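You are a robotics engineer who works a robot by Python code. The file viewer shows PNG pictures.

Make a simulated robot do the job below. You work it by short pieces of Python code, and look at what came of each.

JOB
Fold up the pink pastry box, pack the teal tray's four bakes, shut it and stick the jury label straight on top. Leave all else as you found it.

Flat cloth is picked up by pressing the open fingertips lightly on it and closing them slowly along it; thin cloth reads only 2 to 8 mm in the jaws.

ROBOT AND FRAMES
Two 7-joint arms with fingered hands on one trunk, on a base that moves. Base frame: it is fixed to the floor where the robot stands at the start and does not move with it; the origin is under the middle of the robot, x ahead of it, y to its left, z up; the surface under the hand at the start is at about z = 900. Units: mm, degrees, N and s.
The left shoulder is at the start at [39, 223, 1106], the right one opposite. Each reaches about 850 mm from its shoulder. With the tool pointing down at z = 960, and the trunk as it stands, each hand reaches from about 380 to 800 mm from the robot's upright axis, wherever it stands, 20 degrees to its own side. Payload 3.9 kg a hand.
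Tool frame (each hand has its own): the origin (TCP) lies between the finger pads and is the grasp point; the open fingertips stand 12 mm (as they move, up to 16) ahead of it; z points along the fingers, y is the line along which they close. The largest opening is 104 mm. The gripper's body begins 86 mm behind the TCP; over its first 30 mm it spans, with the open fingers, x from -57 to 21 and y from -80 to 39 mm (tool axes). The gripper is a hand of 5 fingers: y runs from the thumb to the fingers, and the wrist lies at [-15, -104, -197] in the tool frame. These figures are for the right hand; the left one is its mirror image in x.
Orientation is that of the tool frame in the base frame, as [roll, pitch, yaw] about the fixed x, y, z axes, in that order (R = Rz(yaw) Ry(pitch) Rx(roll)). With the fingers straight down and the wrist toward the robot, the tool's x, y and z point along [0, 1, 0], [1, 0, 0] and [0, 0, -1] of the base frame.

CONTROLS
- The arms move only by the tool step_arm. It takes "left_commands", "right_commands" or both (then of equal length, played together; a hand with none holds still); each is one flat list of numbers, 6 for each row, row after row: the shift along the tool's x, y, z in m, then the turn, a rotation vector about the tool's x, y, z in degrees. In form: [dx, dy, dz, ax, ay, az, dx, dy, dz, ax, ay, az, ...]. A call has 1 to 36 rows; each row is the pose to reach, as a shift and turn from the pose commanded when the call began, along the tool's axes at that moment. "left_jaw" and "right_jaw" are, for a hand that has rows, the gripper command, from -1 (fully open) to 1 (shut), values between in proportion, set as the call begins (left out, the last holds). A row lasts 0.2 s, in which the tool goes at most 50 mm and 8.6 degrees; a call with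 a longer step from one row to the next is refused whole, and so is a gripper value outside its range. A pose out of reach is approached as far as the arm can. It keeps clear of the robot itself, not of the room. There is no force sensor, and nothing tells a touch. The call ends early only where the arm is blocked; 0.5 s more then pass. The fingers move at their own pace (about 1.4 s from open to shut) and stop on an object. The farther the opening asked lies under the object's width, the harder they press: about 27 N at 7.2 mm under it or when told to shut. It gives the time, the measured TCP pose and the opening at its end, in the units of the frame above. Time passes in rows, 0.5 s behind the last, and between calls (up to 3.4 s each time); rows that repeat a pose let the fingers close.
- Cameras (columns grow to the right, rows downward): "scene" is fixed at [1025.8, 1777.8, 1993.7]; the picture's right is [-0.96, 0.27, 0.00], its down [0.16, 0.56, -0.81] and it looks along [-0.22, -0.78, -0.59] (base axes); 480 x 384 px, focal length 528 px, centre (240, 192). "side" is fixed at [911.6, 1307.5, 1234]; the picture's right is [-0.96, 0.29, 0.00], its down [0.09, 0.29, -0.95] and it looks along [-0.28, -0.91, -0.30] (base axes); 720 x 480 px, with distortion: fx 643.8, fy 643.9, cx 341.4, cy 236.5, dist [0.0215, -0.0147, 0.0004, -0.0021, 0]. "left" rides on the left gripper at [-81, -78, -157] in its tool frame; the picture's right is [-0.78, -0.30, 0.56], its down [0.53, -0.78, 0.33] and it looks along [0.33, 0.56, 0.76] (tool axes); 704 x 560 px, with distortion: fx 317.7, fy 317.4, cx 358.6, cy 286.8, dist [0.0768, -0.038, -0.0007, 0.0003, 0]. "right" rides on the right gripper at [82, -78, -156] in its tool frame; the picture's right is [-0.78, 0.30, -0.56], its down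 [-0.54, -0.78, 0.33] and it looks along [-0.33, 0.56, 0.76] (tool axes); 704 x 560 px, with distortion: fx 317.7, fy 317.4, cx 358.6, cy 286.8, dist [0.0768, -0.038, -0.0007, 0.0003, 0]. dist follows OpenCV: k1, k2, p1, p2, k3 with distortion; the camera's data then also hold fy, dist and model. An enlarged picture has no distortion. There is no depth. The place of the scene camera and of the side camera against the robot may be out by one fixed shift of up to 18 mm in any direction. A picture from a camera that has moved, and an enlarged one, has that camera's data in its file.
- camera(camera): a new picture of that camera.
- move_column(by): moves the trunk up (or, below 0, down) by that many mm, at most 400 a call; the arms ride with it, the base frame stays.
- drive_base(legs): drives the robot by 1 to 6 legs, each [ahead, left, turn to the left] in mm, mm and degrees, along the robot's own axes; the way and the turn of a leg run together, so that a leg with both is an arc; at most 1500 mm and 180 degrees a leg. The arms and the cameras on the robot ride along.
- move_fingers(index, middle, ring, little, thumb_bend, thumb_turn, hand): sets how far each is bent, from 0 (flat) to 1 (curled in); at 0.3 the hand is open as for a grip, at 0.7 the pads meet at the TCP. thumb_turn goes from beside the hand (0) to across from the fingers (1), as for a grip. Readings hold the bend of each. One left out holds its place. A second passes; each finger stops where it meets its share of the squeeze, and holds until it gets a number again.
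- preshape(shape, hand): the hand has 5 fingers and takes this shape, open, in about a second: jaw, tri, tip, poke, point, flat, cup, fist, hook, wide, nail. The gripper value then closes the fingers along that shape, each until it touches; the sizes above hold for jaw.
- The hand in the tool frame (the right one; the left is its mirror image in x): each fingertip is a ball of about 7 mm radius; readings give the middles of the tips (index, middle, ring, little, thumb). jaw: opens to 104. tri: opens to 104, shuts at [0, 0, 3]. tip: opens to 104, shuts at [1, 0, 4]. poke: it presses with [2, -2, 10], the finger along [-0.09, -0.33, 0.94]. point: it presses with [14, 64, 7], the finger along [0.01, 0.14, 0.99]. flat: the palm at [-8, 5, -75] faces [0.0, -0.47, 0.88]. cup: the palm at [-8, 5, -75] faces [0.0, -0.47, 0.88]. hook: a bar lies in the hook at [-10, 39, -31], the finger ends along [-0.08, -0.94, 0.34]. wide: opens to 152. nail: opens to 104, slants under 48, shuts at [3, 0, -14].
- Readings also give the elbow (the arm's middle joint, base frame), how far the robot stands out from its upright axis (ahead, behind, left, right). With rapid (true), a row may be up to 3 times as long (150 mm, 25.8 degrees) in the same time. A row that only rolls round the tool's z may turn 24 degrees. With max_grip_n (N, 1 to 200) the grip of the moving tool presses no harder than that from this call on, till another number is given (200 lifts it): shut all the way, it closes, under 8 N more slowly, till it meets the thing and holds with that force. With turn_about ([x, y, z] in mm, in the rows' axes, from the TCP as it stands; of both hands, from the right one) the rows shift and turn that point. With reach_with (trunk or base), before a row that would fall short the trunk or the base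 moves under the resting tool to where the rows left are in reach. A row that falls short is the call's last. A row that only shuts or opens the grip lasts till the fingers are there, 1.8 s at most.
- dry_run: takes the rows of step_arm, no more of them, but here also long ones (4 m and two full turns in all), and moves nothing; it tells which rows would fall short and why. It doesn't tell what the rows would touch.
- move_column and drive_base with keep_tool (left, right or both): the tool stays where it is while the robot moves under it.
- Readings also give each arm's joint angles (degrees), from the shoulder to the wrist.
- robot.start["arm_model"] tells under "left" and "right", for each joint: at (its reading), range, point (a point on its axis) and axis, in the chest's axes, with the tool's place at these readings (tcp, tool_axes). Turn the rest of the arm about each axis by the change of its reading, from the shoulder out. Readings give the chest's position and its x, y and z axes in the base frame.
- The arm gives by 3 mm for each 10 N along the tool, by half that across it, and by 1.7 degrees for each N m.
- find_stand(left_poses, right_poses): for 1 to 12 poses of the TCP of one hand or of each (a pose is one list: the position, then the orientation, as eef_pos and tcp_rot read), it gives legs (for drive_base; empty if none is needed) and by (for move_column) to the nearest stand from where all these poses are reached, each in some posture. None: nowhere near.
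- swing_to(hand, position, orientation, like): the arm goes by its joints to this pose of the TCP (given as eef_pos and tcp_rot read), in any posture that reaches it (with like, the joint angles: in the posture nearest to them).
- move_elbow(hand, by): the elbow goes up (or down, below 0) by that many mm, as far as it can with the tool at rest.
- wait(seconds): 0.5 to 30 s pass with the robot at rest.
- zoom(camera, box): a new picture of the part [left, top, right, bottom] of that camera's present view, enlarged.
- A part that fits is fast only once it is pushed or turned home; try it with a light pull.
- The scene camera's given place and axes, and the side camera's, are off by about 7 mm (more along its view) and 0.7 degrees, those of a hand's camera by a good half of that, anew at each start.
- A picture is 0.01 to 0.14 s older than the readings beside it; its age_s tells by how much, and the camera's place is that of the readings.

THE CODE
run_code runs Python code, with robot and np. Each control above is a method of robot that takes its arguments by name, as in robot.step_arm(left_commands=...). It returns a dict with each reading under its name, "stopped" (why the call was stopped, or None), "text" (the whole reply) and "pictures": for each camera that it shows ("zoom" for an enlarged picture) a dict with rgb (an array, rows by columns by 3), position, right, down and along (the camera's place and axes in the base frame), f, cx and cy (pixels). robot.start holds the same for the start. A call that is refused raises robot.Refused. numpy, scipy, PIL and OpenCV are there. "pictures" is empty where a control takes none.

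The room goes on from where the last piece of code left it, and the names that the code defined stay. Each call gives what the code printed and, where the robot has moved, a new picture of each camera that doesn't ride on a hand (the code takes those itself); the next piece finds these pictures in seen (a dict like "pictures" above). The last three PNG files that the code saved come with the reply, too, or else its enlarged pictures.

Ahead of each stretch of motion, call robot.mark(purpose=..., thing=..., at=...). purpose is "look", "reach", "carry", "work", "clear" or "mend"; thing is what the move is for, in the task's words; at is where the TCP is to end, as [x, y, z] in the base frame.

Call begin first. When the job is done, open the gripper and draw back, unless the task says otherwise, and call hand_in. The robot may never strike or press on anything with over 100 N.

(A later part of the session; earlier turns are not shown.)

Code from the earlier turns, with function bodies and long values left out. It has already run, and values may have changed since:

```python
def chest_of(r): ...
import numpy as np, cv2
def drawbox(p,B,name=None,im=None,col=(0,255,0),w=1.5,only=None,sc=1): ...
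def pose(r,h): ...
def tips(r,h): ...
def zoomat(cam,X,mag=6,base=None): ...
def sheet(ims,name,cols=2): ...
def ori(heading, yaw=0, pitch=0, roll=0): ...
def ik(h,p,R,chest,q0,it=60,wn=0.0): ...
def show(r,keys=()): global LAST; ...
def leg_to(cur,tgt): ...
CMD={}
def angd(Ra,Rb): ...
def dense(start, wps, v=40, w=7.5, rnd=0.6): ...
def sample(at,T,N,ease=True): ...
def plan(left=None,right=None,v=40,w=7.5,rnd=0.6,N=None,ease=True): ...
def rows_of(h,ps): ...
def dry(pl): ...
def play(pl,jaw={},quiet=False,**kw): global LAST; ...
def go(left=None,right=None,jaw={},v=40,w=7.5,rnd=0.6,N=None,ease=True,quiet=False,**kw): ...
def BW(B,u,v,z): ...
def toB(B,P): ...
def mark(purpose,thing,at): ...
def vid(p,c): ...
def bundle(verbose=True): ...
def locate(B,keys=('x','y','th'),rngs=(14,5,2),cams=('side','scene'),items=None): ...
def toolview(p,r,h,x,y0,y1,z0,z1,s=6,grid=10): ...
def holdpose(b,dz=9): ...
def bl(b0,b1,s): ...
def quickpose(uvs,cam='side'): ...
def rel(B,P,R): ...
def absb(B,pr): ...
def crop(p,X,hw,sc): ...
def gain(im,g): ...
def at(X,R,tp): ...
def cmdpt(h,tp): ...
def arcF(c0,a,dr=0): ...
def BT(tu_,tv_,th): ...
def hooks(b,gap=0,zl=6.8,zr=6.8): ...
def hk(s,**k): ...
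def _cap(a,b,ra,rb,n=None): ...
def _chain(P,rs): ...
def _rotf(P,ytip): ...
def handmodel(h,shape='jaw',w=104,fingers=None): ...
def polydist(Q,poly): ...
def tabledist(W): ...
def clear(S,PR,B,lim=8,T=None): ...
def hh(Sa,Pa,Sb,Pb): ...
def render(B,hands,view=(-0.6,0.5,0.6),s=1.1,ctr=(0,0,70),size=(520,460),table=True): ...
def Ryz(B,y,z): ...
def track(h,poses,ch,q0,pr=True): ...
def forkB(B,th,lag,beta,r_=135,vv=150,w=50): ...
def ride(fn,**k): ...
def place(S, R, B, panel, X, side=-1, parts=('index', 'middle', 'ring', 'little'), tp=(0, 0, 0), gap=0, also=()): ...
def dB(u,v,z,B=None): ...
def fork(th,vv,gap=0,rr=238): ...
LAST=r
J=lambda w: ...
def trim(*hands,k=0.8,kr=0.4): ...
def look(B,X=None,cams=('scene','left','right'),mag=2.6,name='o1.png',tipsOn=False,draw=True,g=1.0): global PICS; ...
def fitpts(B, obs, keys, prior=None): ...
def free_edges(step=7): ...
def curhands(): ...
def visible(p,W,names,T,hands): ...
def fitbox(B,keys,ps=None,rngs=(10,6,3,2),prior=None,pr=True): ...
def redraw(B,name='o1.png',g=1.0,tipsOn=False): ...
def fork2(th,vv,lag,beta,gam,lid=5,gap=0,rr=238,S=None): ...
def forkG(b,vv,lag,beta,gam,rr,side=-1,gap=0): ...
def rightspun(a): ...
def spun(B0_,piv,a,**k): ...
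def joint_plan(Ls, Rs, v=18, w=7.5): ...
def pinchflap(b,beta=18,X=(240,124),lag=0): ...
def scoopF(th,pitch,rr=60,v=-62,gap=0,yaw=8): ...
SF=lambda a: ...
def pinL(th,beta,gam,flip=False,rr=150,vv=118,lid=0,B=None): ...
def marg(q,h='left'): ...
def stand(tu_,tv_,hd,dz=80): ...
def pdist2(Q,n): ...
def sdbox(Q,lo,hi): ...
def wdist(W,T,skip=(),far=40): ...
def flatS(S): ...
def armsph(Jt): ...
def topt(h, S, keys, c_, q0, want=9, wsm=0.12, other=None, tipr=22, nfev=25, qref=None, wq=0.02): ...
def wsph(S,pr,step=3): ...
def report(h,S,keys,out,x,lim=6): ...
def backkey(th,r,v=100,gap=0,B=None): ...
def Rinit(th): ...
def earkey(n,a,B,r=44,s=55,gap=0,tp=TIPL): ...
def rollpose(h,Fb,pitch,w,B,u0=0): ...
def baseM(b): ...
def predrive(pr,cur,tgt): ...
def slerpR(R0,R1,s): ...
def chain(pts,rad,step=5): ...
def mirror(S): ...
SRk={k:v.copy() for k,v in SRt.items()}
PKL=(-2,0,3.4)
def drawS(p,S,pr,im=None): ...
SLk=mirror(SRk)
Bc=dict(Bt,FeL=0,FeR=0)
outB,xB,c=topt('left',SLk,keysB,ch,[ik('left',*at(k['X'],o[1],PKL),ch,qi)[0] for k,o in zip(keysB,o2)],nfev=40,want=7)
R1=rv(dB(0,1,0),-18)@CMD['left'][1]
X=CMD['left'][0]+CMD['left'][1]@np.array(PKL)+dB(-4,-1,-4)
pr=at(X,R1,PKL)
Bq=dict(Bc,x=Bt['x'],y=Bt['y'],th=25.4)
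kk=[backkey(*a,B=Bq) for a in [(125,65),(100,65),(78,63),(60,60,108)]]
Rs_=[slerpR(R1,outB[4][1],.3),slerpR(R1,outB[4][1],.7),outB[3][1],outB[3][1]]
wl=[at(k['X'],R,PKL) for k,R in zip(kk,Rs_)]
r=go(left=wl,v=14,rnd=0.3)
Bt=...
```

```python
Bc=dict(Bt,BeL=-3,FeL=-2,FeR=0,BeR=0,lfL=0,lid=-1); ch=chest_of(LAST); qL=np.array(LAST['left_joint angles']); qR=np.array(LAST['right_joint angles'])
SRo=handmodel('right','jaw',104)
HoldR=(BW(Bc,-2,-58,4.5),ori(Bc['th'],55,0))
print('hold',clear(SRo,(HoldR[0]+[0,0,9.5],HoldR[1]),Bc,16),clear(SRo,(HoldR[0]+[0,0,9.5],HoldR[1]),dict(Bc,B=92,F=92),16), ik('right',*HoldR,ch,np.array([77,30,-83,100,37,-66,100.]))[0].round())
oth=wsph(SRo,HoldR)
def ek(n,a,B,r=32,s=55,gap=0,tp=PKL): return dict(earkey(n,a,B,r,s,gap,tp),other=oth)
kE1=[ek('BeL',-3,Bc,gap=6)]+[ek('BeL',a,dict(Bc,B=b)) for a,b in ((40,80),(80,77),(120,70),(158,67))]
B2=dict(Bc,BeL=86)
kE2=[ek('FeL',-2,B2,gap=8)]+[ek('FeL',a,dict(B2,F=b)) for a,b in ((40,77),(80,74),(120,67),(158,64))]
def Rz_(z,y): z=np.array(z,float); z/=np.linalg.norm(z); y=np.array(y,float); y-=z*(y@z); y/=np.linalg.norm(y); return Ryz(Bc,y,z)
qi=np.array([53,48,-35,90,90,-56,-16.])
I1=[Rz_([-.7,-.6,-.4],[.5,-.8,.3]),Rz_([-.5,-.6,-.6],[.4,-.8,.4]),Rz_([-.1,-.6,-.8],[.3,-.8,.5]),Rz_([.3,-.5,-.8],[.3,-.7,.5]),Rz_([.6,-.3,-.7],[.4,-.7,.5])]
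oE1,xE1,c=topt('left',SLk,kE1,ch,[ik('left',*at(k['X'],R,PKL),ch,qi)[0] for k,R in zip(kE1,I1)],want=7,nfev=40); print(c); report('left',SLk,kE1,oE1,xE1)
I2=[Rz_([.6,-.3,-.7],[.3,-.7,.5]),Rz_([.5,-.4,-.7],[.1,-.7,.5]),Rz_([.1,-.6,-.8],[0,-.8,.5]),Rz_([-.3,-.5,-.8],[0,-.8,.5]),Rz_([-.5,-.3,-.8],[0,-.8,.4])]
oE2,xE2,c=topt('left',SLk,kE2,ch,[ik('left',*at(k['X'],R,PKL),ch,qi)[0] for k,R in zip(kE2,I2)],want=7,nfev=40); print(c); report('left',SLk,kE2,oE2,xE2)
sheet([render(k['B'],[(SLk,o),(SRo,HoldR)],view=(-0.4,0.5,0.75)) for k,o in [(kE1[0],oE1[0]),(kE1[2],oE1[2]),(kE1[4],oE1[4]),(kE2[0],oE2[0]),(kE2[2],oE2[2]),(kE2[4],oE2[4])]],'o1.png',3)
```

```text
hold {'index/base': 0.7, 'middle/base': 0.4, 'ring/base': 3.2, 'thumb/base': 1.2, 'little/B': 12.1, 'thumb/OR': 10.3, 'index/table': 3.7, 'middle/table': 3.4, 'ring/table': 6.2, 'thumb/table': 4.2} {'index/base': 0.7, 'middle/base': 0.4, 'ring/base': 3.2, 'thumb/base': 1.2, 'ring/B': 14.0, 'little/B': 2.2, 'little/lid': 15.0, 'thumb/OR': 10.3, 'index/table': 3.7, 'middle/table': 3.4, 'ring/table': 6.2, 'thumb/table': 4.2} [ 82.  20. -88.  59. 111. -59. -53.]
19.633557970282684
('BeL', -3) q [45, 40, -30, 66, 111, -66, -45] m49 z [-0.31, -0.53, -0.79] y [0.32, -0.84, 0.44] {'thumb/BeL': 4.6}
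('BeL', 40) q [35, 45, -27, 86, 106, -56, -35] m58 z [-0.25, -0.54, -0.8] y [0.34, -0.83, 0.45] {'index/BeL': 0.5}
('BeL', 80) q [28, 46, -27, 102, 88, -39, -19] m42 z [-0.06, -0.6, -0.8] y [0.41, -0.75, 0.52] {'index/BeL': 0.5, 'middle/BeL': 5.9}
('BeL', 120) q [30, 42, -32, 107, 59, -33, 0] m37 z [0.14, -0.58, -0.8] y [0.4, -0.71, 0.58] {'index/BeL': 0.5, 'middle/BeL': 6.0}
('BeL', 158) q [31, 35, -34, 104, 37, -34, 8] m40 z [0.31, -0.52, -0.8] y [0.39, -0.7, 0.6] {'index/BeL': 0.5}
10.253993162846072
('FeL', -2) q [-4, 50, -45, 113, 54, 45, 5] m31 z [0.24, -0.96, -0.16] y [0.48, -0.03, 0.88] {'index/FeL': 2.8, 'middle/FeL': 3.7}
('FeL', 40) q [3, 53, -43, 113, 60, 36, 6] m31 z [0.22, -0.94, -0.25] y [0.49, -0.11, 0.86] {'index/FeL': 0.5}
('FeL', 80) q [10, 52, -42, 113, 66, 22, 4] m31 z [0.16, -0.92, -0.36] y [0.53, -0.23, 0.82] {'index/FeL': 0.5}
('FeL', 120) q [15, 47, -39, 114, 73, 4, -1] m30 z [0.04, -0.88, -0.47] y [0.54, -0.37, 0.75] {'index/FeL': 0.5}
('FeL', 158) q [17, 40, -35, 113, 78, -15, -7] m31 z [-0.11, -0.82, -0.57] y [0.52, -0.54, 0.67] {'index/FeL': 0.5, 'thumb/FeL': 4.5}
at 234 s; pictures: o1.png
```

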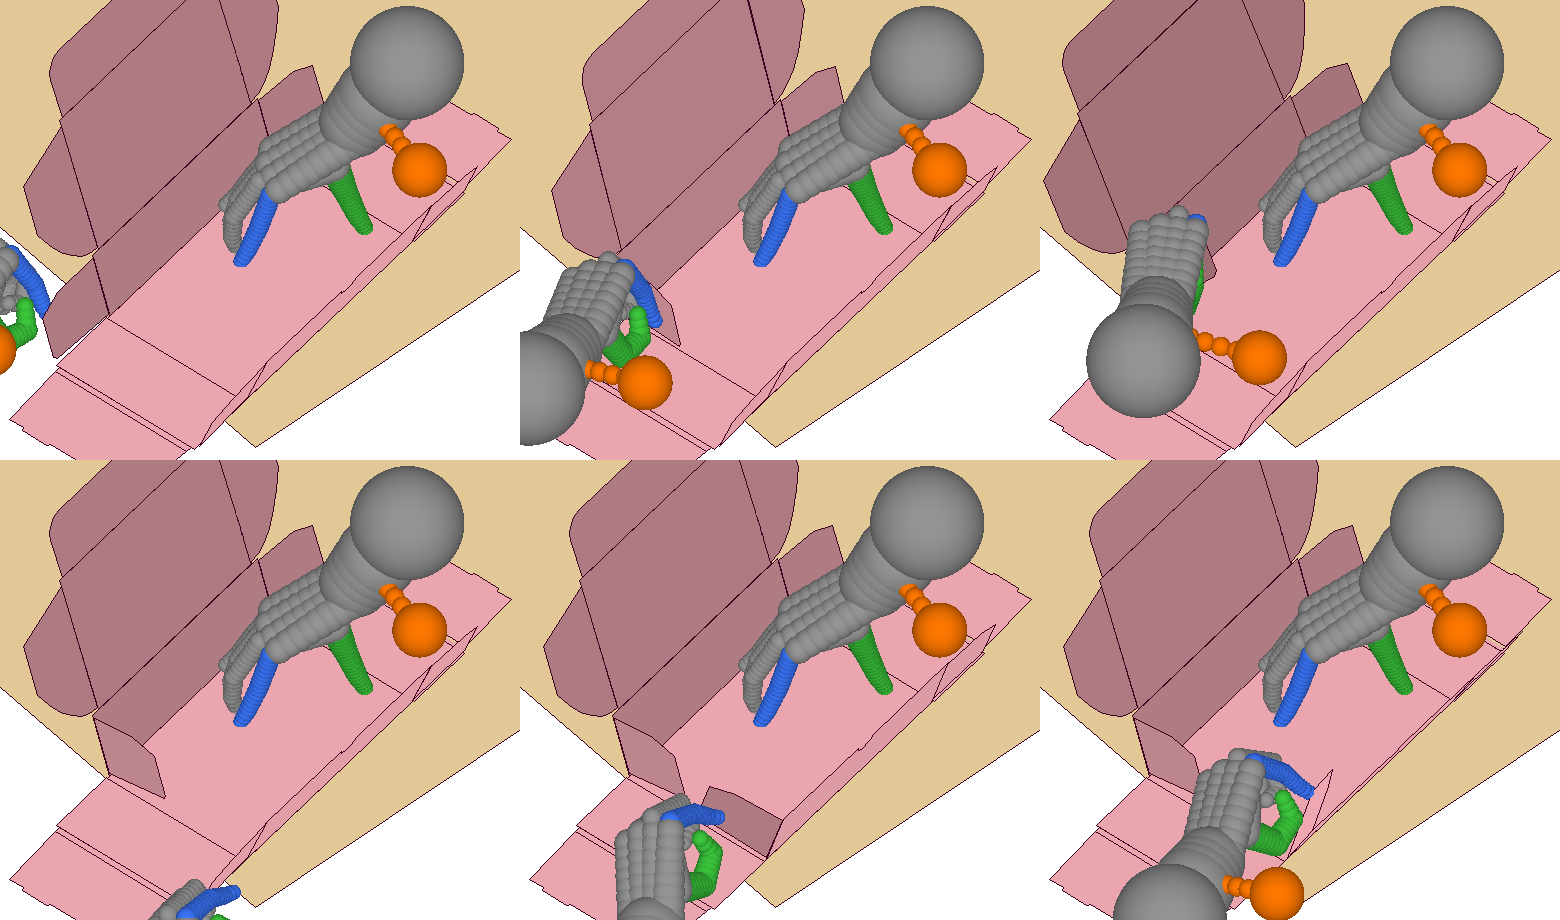

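```python
SRo=handmodel('right','jaw',88)
HoldR=(BW(Bc,-8,-58,4.5),ori(Bc['th'],36,0))
print('hold',clear(SRo,(HoldR[0]+[0,0,9.5],HoldR[1]),dict(Bc,B=92,F=92),16))
trim('left','right'); r0=CMD['right']; l0=CMD['left']
wr=[(r0[0]+dB(-40,-5,35),r0[1]),(BW(Bc,-130,40,115),slerpR(r0[1],HoldR[1],0.4)),(BW(Bc,-25,-58,112),HoldR[1])]
wl=[(oE1[0][0]+dB(22,-15,14),slerpR(l0[1],oE1[0][1],0.5)),oE1[0]]
pl=plan(left=wl,right=wr,v=32); d=dry(pl)
for h,S in (('left',SLk),('right',SRk)): print(h,len(pl[h]),[clear(S,p,Bc,6) for p in pl[h]])
print(clear(SRo,wr[-1],Bc,25)); track('right',pl['right'][::3]+[HoldR],ch,qR);
```

```text
hold {'index/base': -1.6, 'middle/base': -1.3, 'ring/base': 0.5, 'thumb/base': -0.8, 'little/B': 10.8, 'index/table': 1.4, 'middle/table': 1.7, 'ring/table': 3.5, 'thumb/table': 2.2}
DRY every row is in reach
left fingertips at the last pose, as now bent (base frame): [[304.0, 1030.0, 929.0], [315.0, 1068.0, 962.0], [325.0, 1084.0, 960.0], [335.0, 1093.0, 959.0], [303.0, 1057.0, 964.0]]
right fingertips at the last pose, as now bent (base frame): [[274.0, 765.0, 1008.0], [281.0, 757.0, 1058.0], [294.0, 746.0, 1067.0], [303.0, 738.0, 1073.0], [269.0, 765.0, 1052.0]]
left 14 [{'index/B': 4.9, 'thumb/BeL': 4.6}, {}, {}, {}, {}, {}, {}, {}, {}, {}, {}, {}, {'thumb/BeL': 5.1}, {'thumb/BeL': 4.6}]
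right 14 [{}, {}, {}, {}, {}, {}, {}, {}, {}, {}, {}, {}, {}, {}]
{}
[68, 41, -99, 115, -27, -7, 25] err 0.0 margin 29 elb [  45.  416. 1081.] wr [197. 665. 999.]
[88, 45, -112, 128, -10, -16, 31] err 0.0 margin 16 elb [  43.  394. 1167.] wr [ 169.  652. 1072.]
[115, 41, -125, 127, 20, -15, 41] err 0.0 margin 17 elb [  49.  412. 1282.] wr [ 195.  643. 1153.]
[123, 31, -131, 109, 101, -12, -13] err 0.0 margin 16 elb [  73.  451. 1327.] wr [ 276.  626. 1186.]
[112, 27, -118, 84, 124, -38, -24] err 0.1 margin 29 elb [ 110.  463. 1283.] wr [ 369.  601. 1208.]
[98, 22, -119, 73, 123, -33, -30] err 0.0 margin 28 elb [ 142.  482. 1215.] wr [ 396.  601. 1102.]
at 234 s; pictures: scene, side
```

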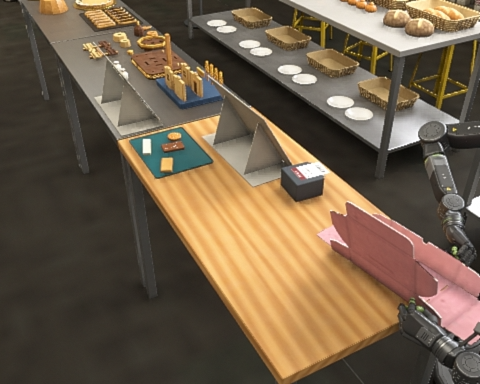

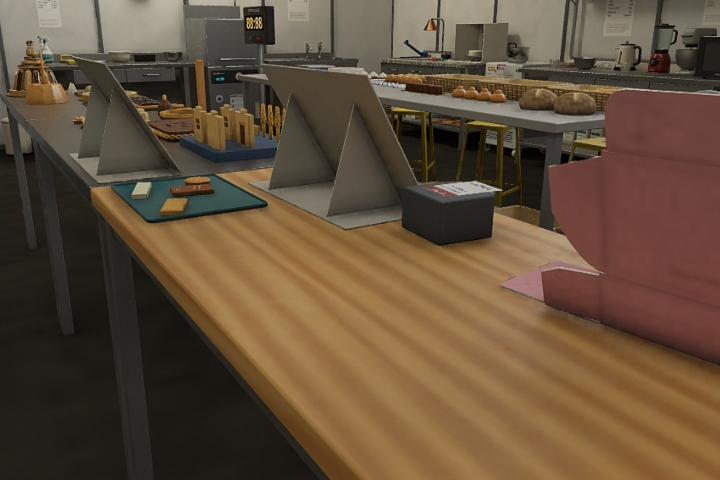

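```python
mark('reach','base of the box',HoldR[0]); r=play(pl,quiet=True)
r=robot.preshape(shape='jaw',hand='right'); show(r)
trim('right','left'); HoldR=(BW(Bc,-8,-58,7),HoldR[1])
pl=plan(right=[(BW(Bc,-8,-58,60),HoldR[1]),(BW(Bc,-8,-58,22),HoldR[1]),(HoldR[0],HoldR[1],7)],v=25); d=dry(pl)
if 'every row' in d['text']:
    r=play(pl,jaw={'right':J(88)}); look(Bc); Bt=fitbox(Bc,['x','y','th','B','F','BeL','FeL']); redraw(Bt); print(toB(Bc,tips(r,'right')))
```

```text
left rows 14 meas-cmd T [0.6 0.7 1. ] ang 0.19
right rows 14 meas-cmd T [-0.6  0.4 -0.3] ang 0.35
t 237.9 stopped: None | base [-269.8, 857.7, -4.5] chest [-289.8, 861.5, 1190.6]
left T [533.1 937.6 930.4] rot [151.3, 25.6, 30.4] w 0.0 poke q [44, 39, -28, 67, 109, -66, -44] elbT [ 254. 1233. 1011.]
right T [ 441.1  684.1 1011.8] rot [-179.9, 0.2, 149.2] w 96.2 jaw q [126, 14, -147, 81, -5, 30, 124] elbT [ 119.  534. 1355.]
DRY every row is in reach
right fingertips at the last pose, as now bent (base frame): [[317.0, 825.0, 904.0], [331.0, 815.0, 903.0], [346.0, 807.0, 906.0], [356.0, 794.0, 924.0], [262.0, 722.0, 904.0]]
t 240.3 stopped: None | base [-269.9, 857.7, -4.5] chest [-293.2, 862.6, 1191.6]
left T [531.  937.5 929.7] rot [151.3, 25.6, 30.4] w 0.0 poke q [44, 39, -28, 67, 109, -66, -44] elbT [ 254. 1235. 1013.]
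right T [459.1 687.  913.8] rot [179.1, -0.1, 149.0] w 86.1 jaw q [107, 17, -136, 73, -26, 25, 132] elbT [ 149.  510. 1265.]
>> right joints allow a turn about the tool's z of: [10.0, -50.0]
right rows 8 meas-cmd T [0.9 0.8 6.8] ang 0.91
{'x': 276.4, 'y': 828.6, 'th': 23.1, 'B': 73.6, 'F': 73.7, 'BeL': -5.2, 'FeL': -3.2} T [455.7 745.2] med 0.77 {'F': 71, 'B': 3, 'lid': 3, 'tuck': 38, 'FeL': 16, 'BeL': 47, 'OL': 33, 'lfL': 29, 'FeR': 18, 'BeR': 37, 'OR': 15, 'IR': 35, 'lfR': 50, 'base': 42, 'IL': 10}
[[ 30.8 -22.7   9.8]
 [ 38.8 -36.3  12.3]
 [ 50.4 -49.8  14.2]
 [ 56.3 -63.8  28.5]
 [-50.3 -89.2  10.2]]
at 240 s; pictures: scene, side, o1.png
```

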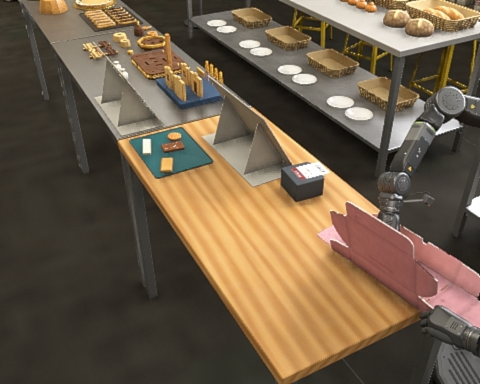

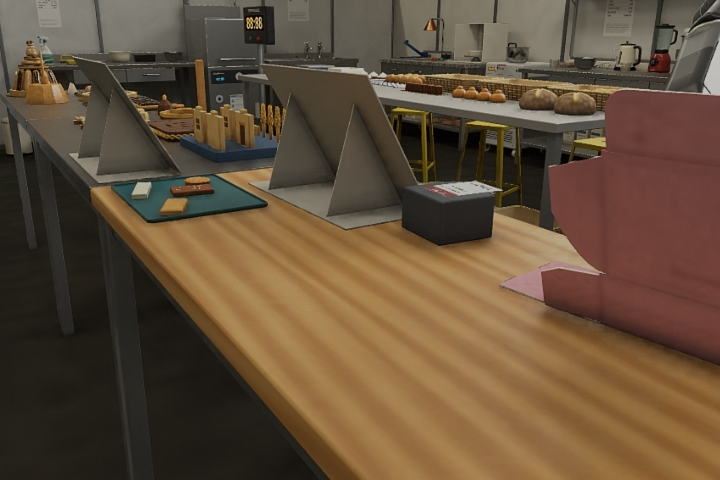

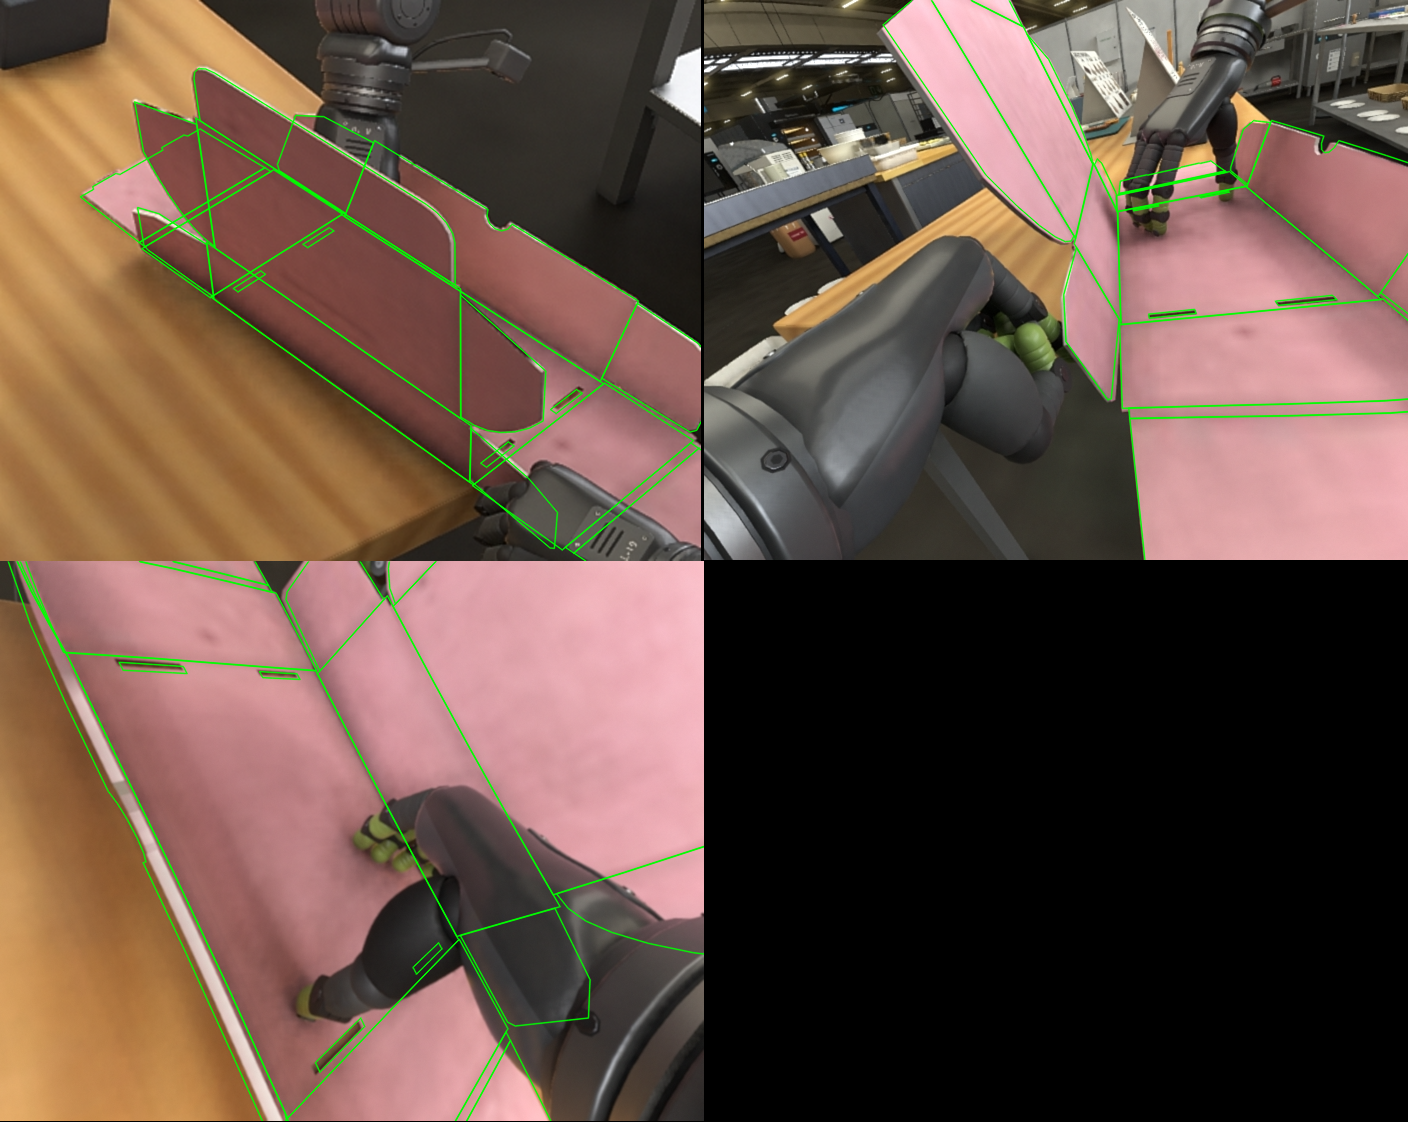

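```python
Bc=dict(Bt,F=75); ch=chest_of(LAST); qL=np.array(LAST['left_joint angles']); oth=wsph(SRo,pose(LAST,'right'))
kE1=[ek('BeL',a,dict(Bc,B=b)) for a,b in ((-3,74),(38,80),(80,78),(120,71),(160,68))]
oE1,xE1,c=topt('left',SLk,kE1,ch,xE1,want=7,nfev=20); print(c)
B2=dict(Bc,BeL=86)
kE2=[ek('FeL',-2,B2,gap=8)]+[ek('FeL',a,dict(B2,F=b)) for a,b in ((38,81),(80,79),(120,72),(160,69))]
for k,R in zip(kE2,[Rz_([.5,-.7,-.5],[.3,-.4,.8]),Rz_([.45,-.7,-.55],[.3,-.4,.8]),Rz_([.2,-.75,-.6],[.3,-.5,.7]),Rz_([-.05,-.7,-.7],[.3,-.6,.6]),Rz_([-.25,-.6,-.75],[.3,-.7,.6])]): k.update(R=R,wR=0.12)
oE2,xE2,c=topt('left',SLk,kE2,ch,[ik('left',*at(k['X'],k['R'],PKL),ch,xE1[2])[0] for k in kE2],want=7,nfev=40); print(c); report('left',SLk,kE2,oE2,xE2)
def tipat(X,R,tp=None,B=None): return at(BW(B or Bc,*X),R,PKL if tp is None else tp)
back=[(*tipat((22,92,48),oE1[3][1]),20),(*tipat((5,135,75),slerpR(oE1[3][1],oE2[0][1],0.3)),30),(*tipat((-60,190,112),slerpR(oE1[3][1],oE2[0][1],0.6)),35),(*tipat((-125,200,95),oE2[0][1]),30),(*oE2[0],20)]
pl=plan(left=oE1+back,v=13,rnd=0.4); d=dry(pl); print(len(pl['left']))
print([(i,clear(SLk,p,B2,5)) for i,p in enumerate(pl['left']) if i>13]); print(min(hh(SLk,p,SRo,pose(LAST,'right'))[0] for p in pl['left']))
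track('left',pl['left'][::3],ch,qL);
```

```text
8.44081809014428
29.622442815260605
('FeL', -2) q [-5, 51, -43, 115, 49, 41, -17] m29 z [0.42, -0.87, -0.24] y [0.12, -0.21, 0.97] {'middle/FeL': 4.1}
('FeL', 38) q [4, 56, -42, 116, 56, 29, -10] m28 z [0.34, -0.86, -0.38] y [0.21, -0.32, 0.92] {'index/FeL': 0.5}
('FeL', 80) q [15, 56, -43, 115, 66, 12, -8] m29 z [0.21, -0.82, -0.53] y [0.31, -0.46, 0.84] {'index/FeL': 0.5}
('FeL', 120) q [24, 51, -42, 114, 76, -8, -11] m30 z [0.04, -0.76, -0.65] y [0.35, -0.6, 0.72] {'index/FeL': 0.5}
('FeL', 160) q [27, 45, -42, 112, 79, -19, -11] m32 z [-0.09, -0.71, -0.69] y [0.33, -0.68, 0.66] {'index/FeL': 0.5}
DRY every row is in reach
left fingertips at the last pose, as now bent (base frame): [[108.0, 947.0, 927.0], [78.0, 988.0, 935.0], [82.0, 1007.0, 933.0], [86.0, 1019.0, 933.0], [73.0, 973.0, 935.0]]
29
[(14, {'little/B': 4.7, 'little/lid': 2.1, 'middle/BeL': 3.3, 'ring/BeL': -3.6, 'little/BeL': -3.7, 'thumb/BeL': -11.3, 'little/lfL': 3.4}), (15, {'middle/BeL': 0.5, 'ring/BeL': -6.2, 'little/BeL': -5.8, 'thumb/BeL': -11.2}), (16, {'middle/BeL': -5.3, 'ring/BeL': -8.3, 'little/BeL': -4.3, 'thumb/BeL': -10.2}), (17, {'middle/BeL': -5.6, 'ring/BeL': -5.1, 'little/BeL': 4.7, 'thumb/BeL': 4.8}), (18, {'index/BeL': 2.9}), (19, {}), (20, {}), (21, {}), (22, {}), (23, {}), (24, {}), (25, {}), (26, {}), (27, {}), (28, {'middle/FeL': 3.2})]
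92.7
[42, 39, -27, 68, 110, -64, -44] err 0.0 margin 51 elb [ 248. 1240. 1006.] wr [ 532. 1138. 1029.]
[28, 41, -19, 83, 112, -49, -42] err 0.0 margin 52 elb [ 199. 1267.  976.] wr [ 474. 1143. 1002.]
[24, 44, -21, 94, 106, -42, -40] err 0.0 margin 50 elb [ 185. 1285.  978.] wr [ 437. 1121. 1018.]
[26, 44, -26, 100, 96, -35, -37] err 0.0 margin 44 elb [ 189. 1280.  977.] wr [ 415. 1083. 1027.]
[30, 40, -31, 100, 82, -30, -33] err 0.0 margin 44 elb [ 204. 1257.  972.] wr [ 412. 1044. 1028.]
[31, 38, -33, 100, 74, -27, -31] err 0.0 margin 44 elb [ 208. 1244.  968.] wr [ 410. 1025. 1024.]
[19, 46, -26, 111, 86, -20, -35] err 0.0 margin 33 elb [ 164. 1297.  972.] wr [ 362. 1072. 1021.]
[-10, 43, -4, 128, 107, -14, -62] err 0.0 margin 16 elb [  52. 1325.  951.] wr [ 267. 1121. 1013.]
[-27, 6, 7, 129, 123, -38, -101] err 0.0 margin 15 elb [-106. 1183.  895.] wr [ 185. 1105.  933.]
[-23, 2, 7, 117, 125, -44, -109] err 0.0 margin 25 elb [ -93. 1152.  884.] wr [ 203. 1088.  880.]
at 240 s; pictures: scene, side
```

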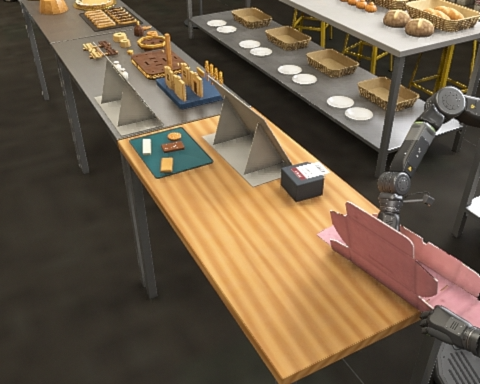

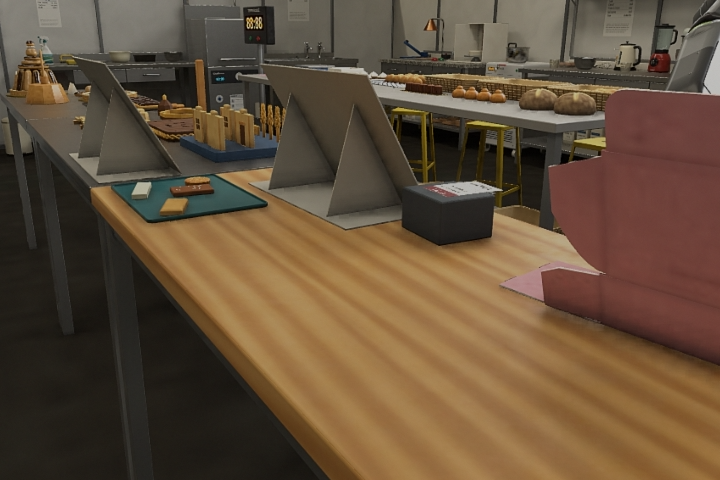

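```python
back=[(oE1[3][0]+dB(0,0,3),oE1[3][1],22),(oE1[2][0]+dB(0,0,10),oE1[2][1],24),(*tipat((0,160,85),slerpR(oE1[2][1],oE2[0][1],0.3)),32),(*tipat((-65,185,112),slerpR(oE1[3][1],oE2[0][1],0.5)),35),(*tipat((-122,185,98),slerpR(oE1[3][1],oE2[0][1],0.8)),30),(*oE2[0],20)]
pl=plan(left=oE1+[oE1[-1]]+back,v=13,rnd=0.4); d=dry(pl); print(len(pl['left']))
print([(i,clear(SLk,p,B2,3)) for i,p in enumerate(pl['left']) if i>17])
if 'every row' in d['text']:
    mark('work','back left ear of the box',oE1[-1][0]); r=play(pl); look(B2)
```

```text
DRY every row is in reach
left fingertips at the last pose, as now bent (base frame): [[108.0, 947.0, 927.0], [78.0, 988.0, 935.0], [82.0, 1007.0, 933.0], [86.0, 1019.0, 933.0], [73.0, 973.0, 935.0]]
29
[(18, {}), (19, {}), (20, {}), (21, {}), (22, {}), (23, {}), (24, {}), (25, {}), (26, {}), (27, {}), (28, {})]
t 247.3 stopped: None | base [-269.8, 857.7, -4.5] chest [-294.6, 860.2, 1189.4]
left T [318.3 902.7 928.3] rot [104.3, 0.9, 48.9] w 0.0 poke q [-23, 6, 4, 116, 130, -42, -114] elbT [ -89. 1172.  883.]
right T [457.5 687.5 913.4] rot [179.0, 0.0, 149.0] w 85.2 jaw q [107, 17, -136, 74, -26, 25, 132] elbT [ 149.  510. 1265.]
>> left joints allow a turn about the tool's z of: [180.0, -100.0]
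left rows 29 meas-cmd T [-2.3  0.5 -0. ] ang 0.36
at 247 s; pictures: scene, side, o1.png
```

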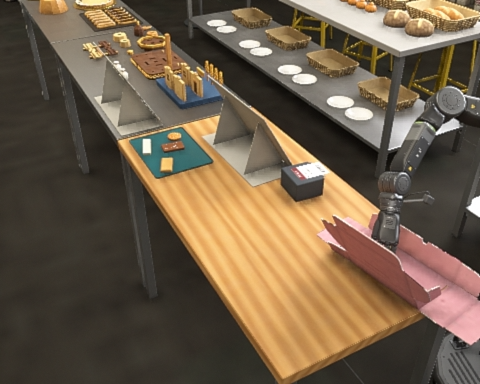

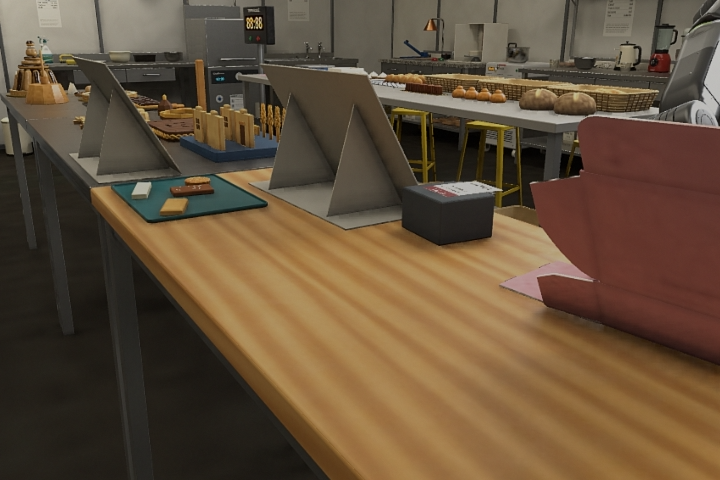

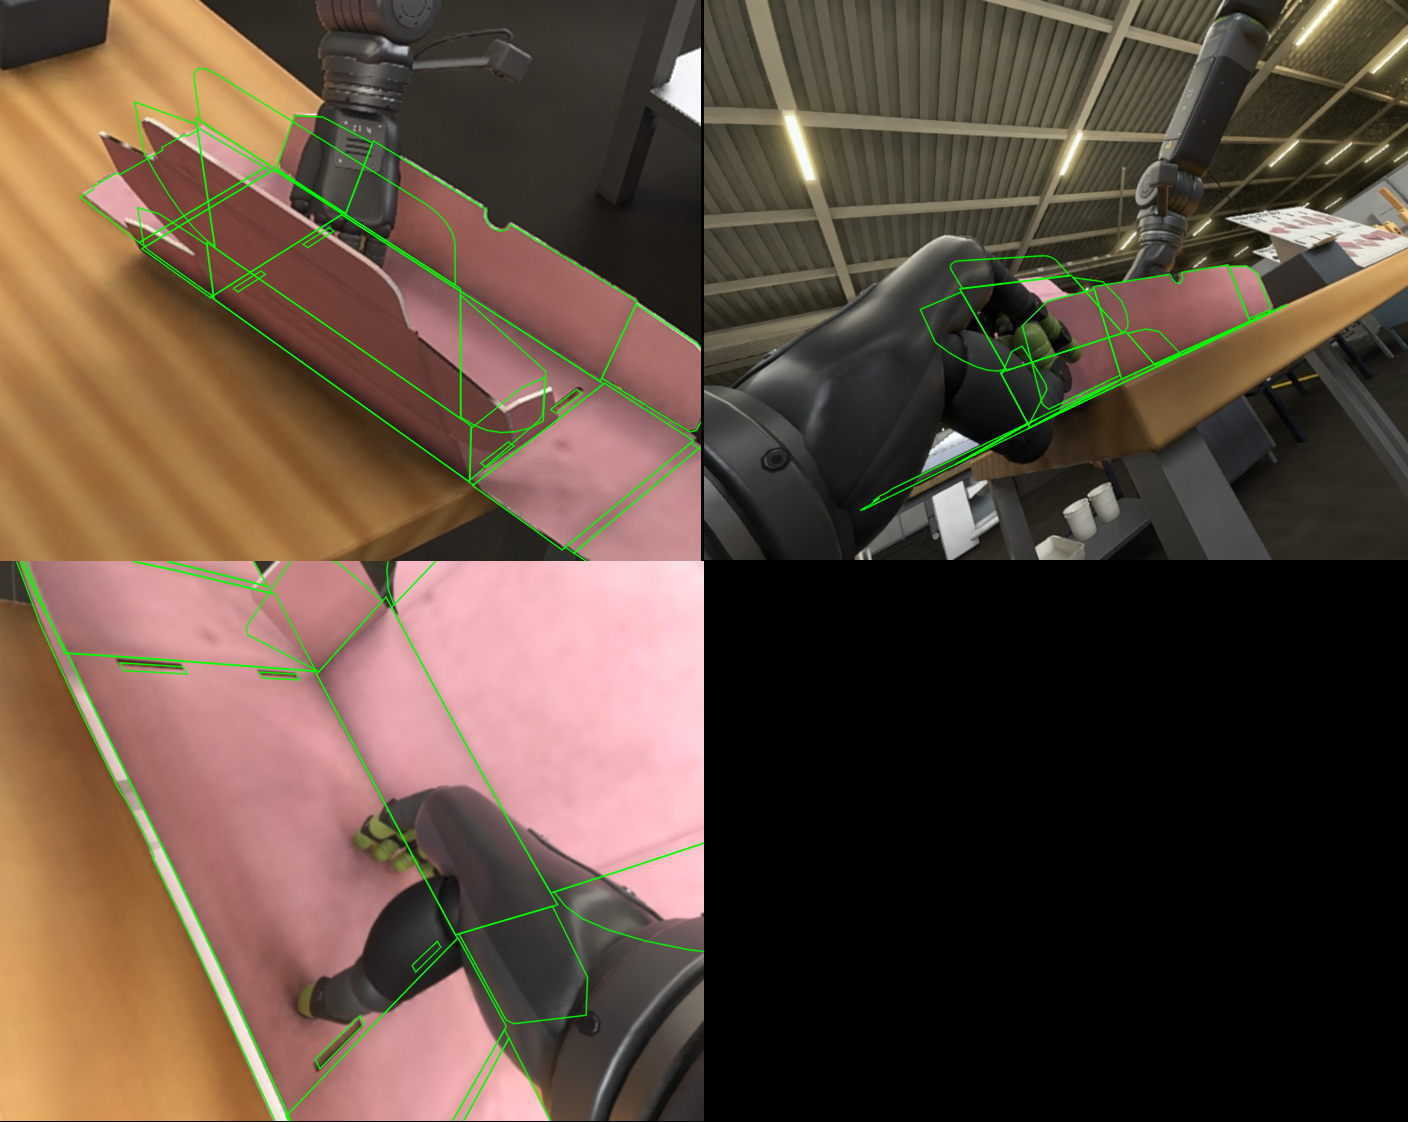

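```python
Bt=fitbox(dict(B2,B=60,lid=-3,BeL=80),['B','lid','F','BeL','BeR','lfL','lfR'],rngs=(14,10,6,3,2)); redraw(Bt)
p=zoomat('scene',BW(Bt,40,130,50),6); drawbox(p,Bt,'o2.png',sc=2,w=0)
```

```text
{'B': 62.3, 'lid': -9.4, 'F': 73.8, 'BeL': 76.4, 'BeR': -1.9, 'lfL': 16.4, 'lfR': -1.5} T [455.7 745.2] med 0.79 {'F': 73, 'lid': 1, 'tuck': 6, 'FeL': 27, 'BeL': 34, 'OL': 23, 'lfL': 8, 'FeR': 36, 'BeR': 24, 'OR': 4, 'IR': 28, 'lfR': 4, 'base': 24, 'B': 1, 'IL': 1}
at 247 s; pictures: o1.png, o2.png
```

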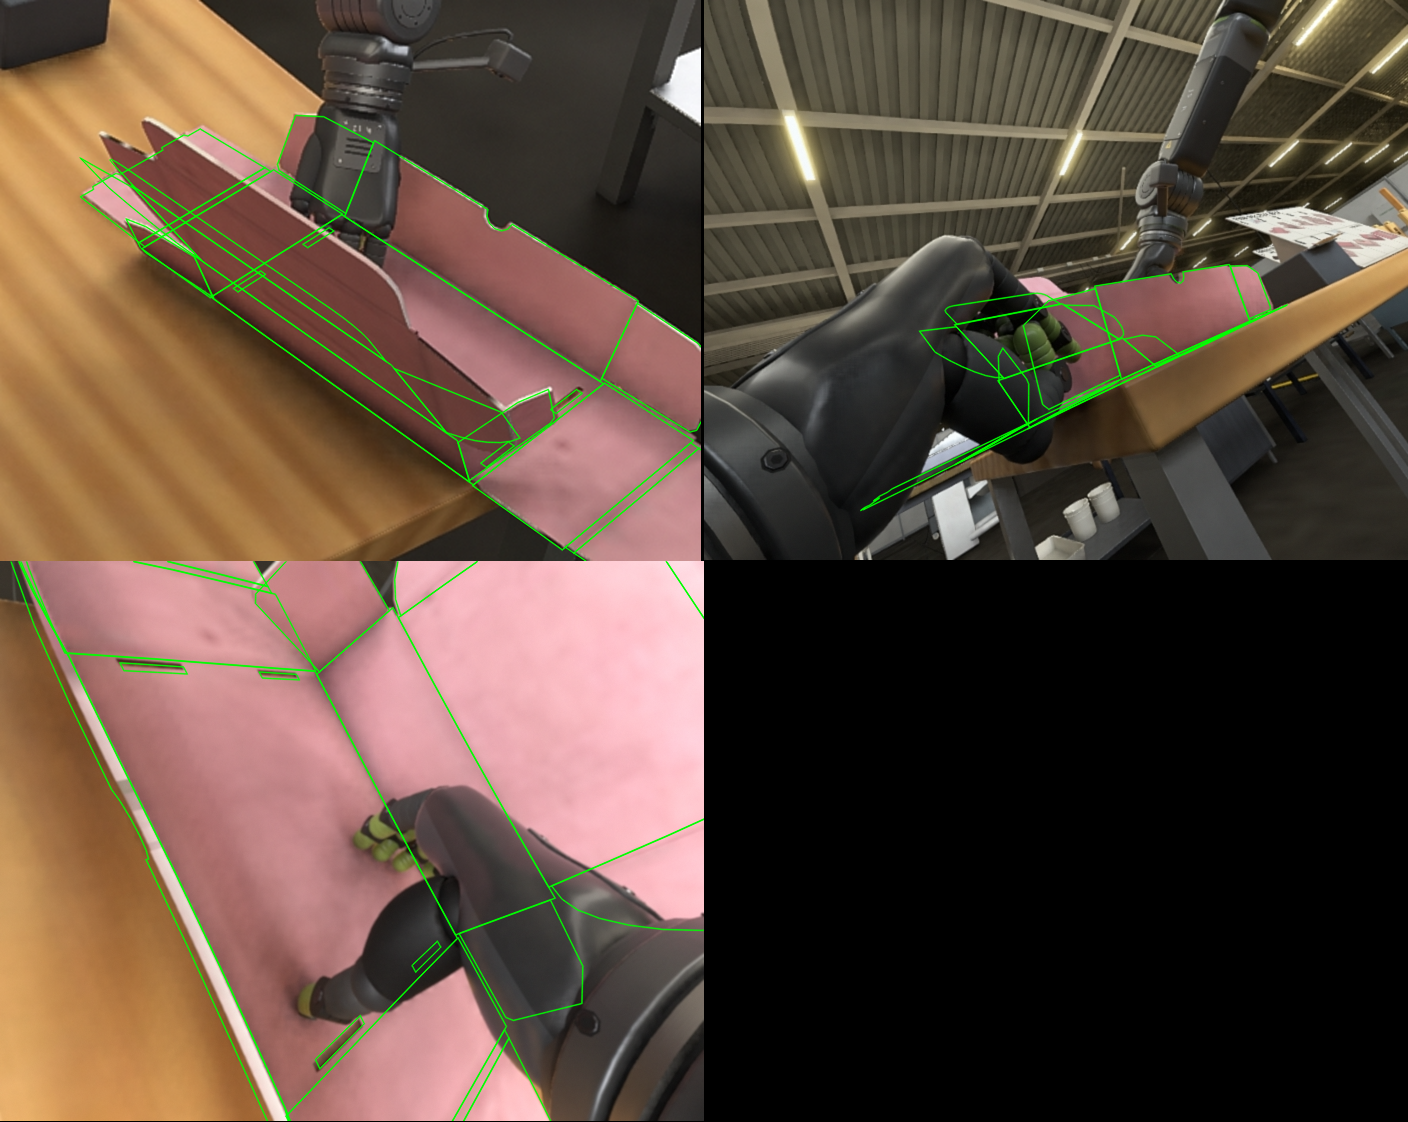

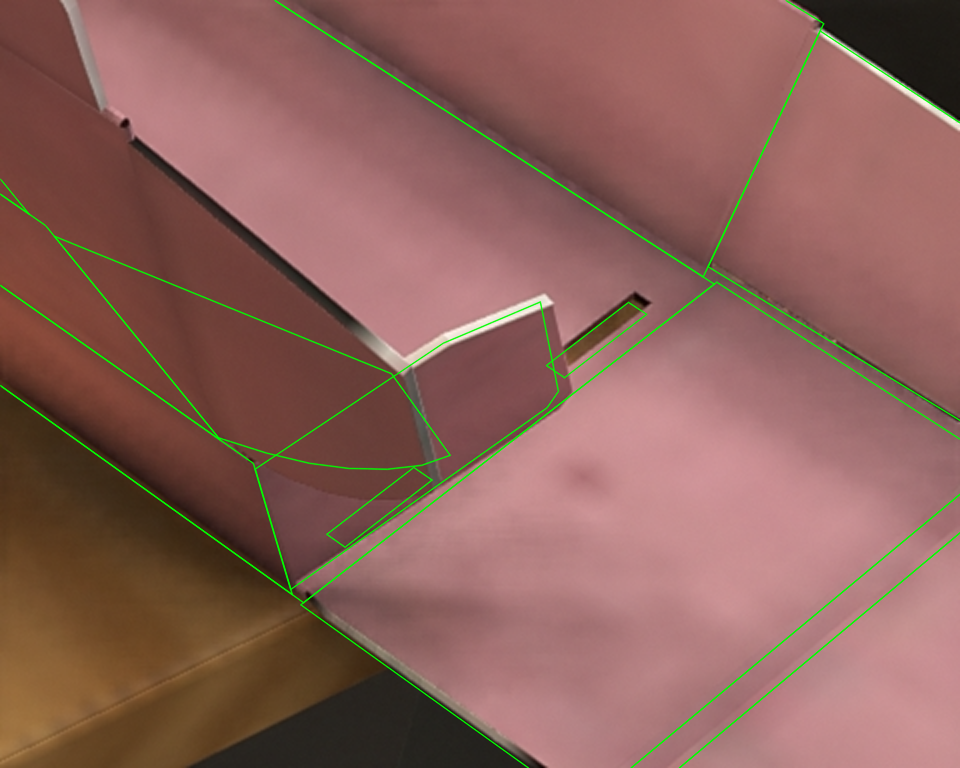

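```python
Bt=fitbox(dict(Bt,B=63,lid=-2,lfL=0,lfR=0,BeL=78,F=75),['B','F','BeL','lfL'],rngs=(8,5,3,2)); Bt=fitbox(Bt,['B','lid','F','BeL','lfL'],rngs=(3,2)); redraw(Bt)
Bc=dict(Bt); trim('left'); B2=dict(Bc)
kE2=[ek('FeL',a,dict(B2,F=b),r=28) for a,b in ((-2,75),(38,81),(80,79),(120,72),(160,69))]
oF=[at(k['X'],o[1],PKL) for k,o in zip(kE2,oE2)]
print([clear(SLk,o,k['B'],5) for o,k in zip(oF,kE2)])
backF=[(oF[3][0]+dB(0,0,3),oF[3][1],22),(oF[2][0]+dB(0,0,10),oF[2][1],24),(*tipat((-12,190,70),oF[2][1]),30)]
pl=plan(left=oF+backF,v=13,rnd=0.4); d=dry(pl); track('left',pl['left'][::3],chest_of(LAST),np.array(LAST['left_joint angles']));
```

```text
{'B': 64.0, 'F': 73.8, 'BeL': 76.6, 'lfL': -1.6} T [455.7 745.2] med 0.73 {'F': 73, 'lid': 3, 'tuck': 45, 'FeL': 27, 'BeL': 31, 'OL': 23, 'lfL': 18, 'FeR': 36, 'BeR': 24, 'OR': 4, 'IR': 27, 'lfR': 23, 'base': 24, 'B': 1, 'IL': 1}
{'B': 63.5, 'lid': -1.4, 'F': 73.8, 'BeL': 76.4, 'lfL': -1.6} T [455.7 745.2] med 0.73 {'F': 73, 'lid': 3, 'tuck': 45, 'FeL': 27, 'BeL': 33, 'OL': 23, 'lfL': 17, 'FeR': 36, 'BeR': 24, 'OR': 4, 'IR': 27, 'lfR': 23, 'base': 24, 'B': 1, 'IL': 1}
[{'index/FeL': 0.5, 'middle/FeL': 0.1}, {'index/FeL': 0.5, 'thumb/IL': 2.9}, {'index/FeL': 0.5}, {'index/FeL': 0.5}, {'index/FeL': 0.5}]
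DRY every row is in reach
left fingertips at the last pose, as now bent (base frame): [[190.0, 998.0, 970.0], [171.0, 1041.0, 991.0], [176.0, 1059.0, 990.0], [181.0, 1071.0, 990.0], [163.0, 1027.0, 991.0]]
[-22, 6, 4, 115, 130, -42, -113] err 0.0 margin 29 elb [ -84. 1170.  882.] wr [ 207. 1087.  874.]
[-16, 15, 1, 115, 126, -33, -100] err 0.0 margin 29 elb [ -34. 1210.  882.] wr [ 246. 1096.  900.]
[-6, 32, -10, 115, 119, -18, -79] err 0.0 margin 29 elb [  47. 1271.  909.] wr [ 286. 1088.  939.]
[18, 52, -39, 114, 115, -3, -54] err 0.0 margin 30 elb [ 157. 1318.  989.] wr [ 320. 1063.  978.]
[46, 56, -70, 112, 121, 2, -45] err 0.0 margin 32 elb [ 226. 1310. 1052.] wr [ 338. 1033.  999.]
[41, 57, -65, 113, 119, 3, -45] err 0.1 margin 31 elb [ 215. 1316. 1046.] wr [ 335. 1042.  999.]
[-1, 41, -13, 116, 114, -15, -63] err 0.0 margin 28 elb [  84. 1304.  940.] wr [ 307. 1102.  973.]
at 247 s; pictures: scene, side, o1.png
```

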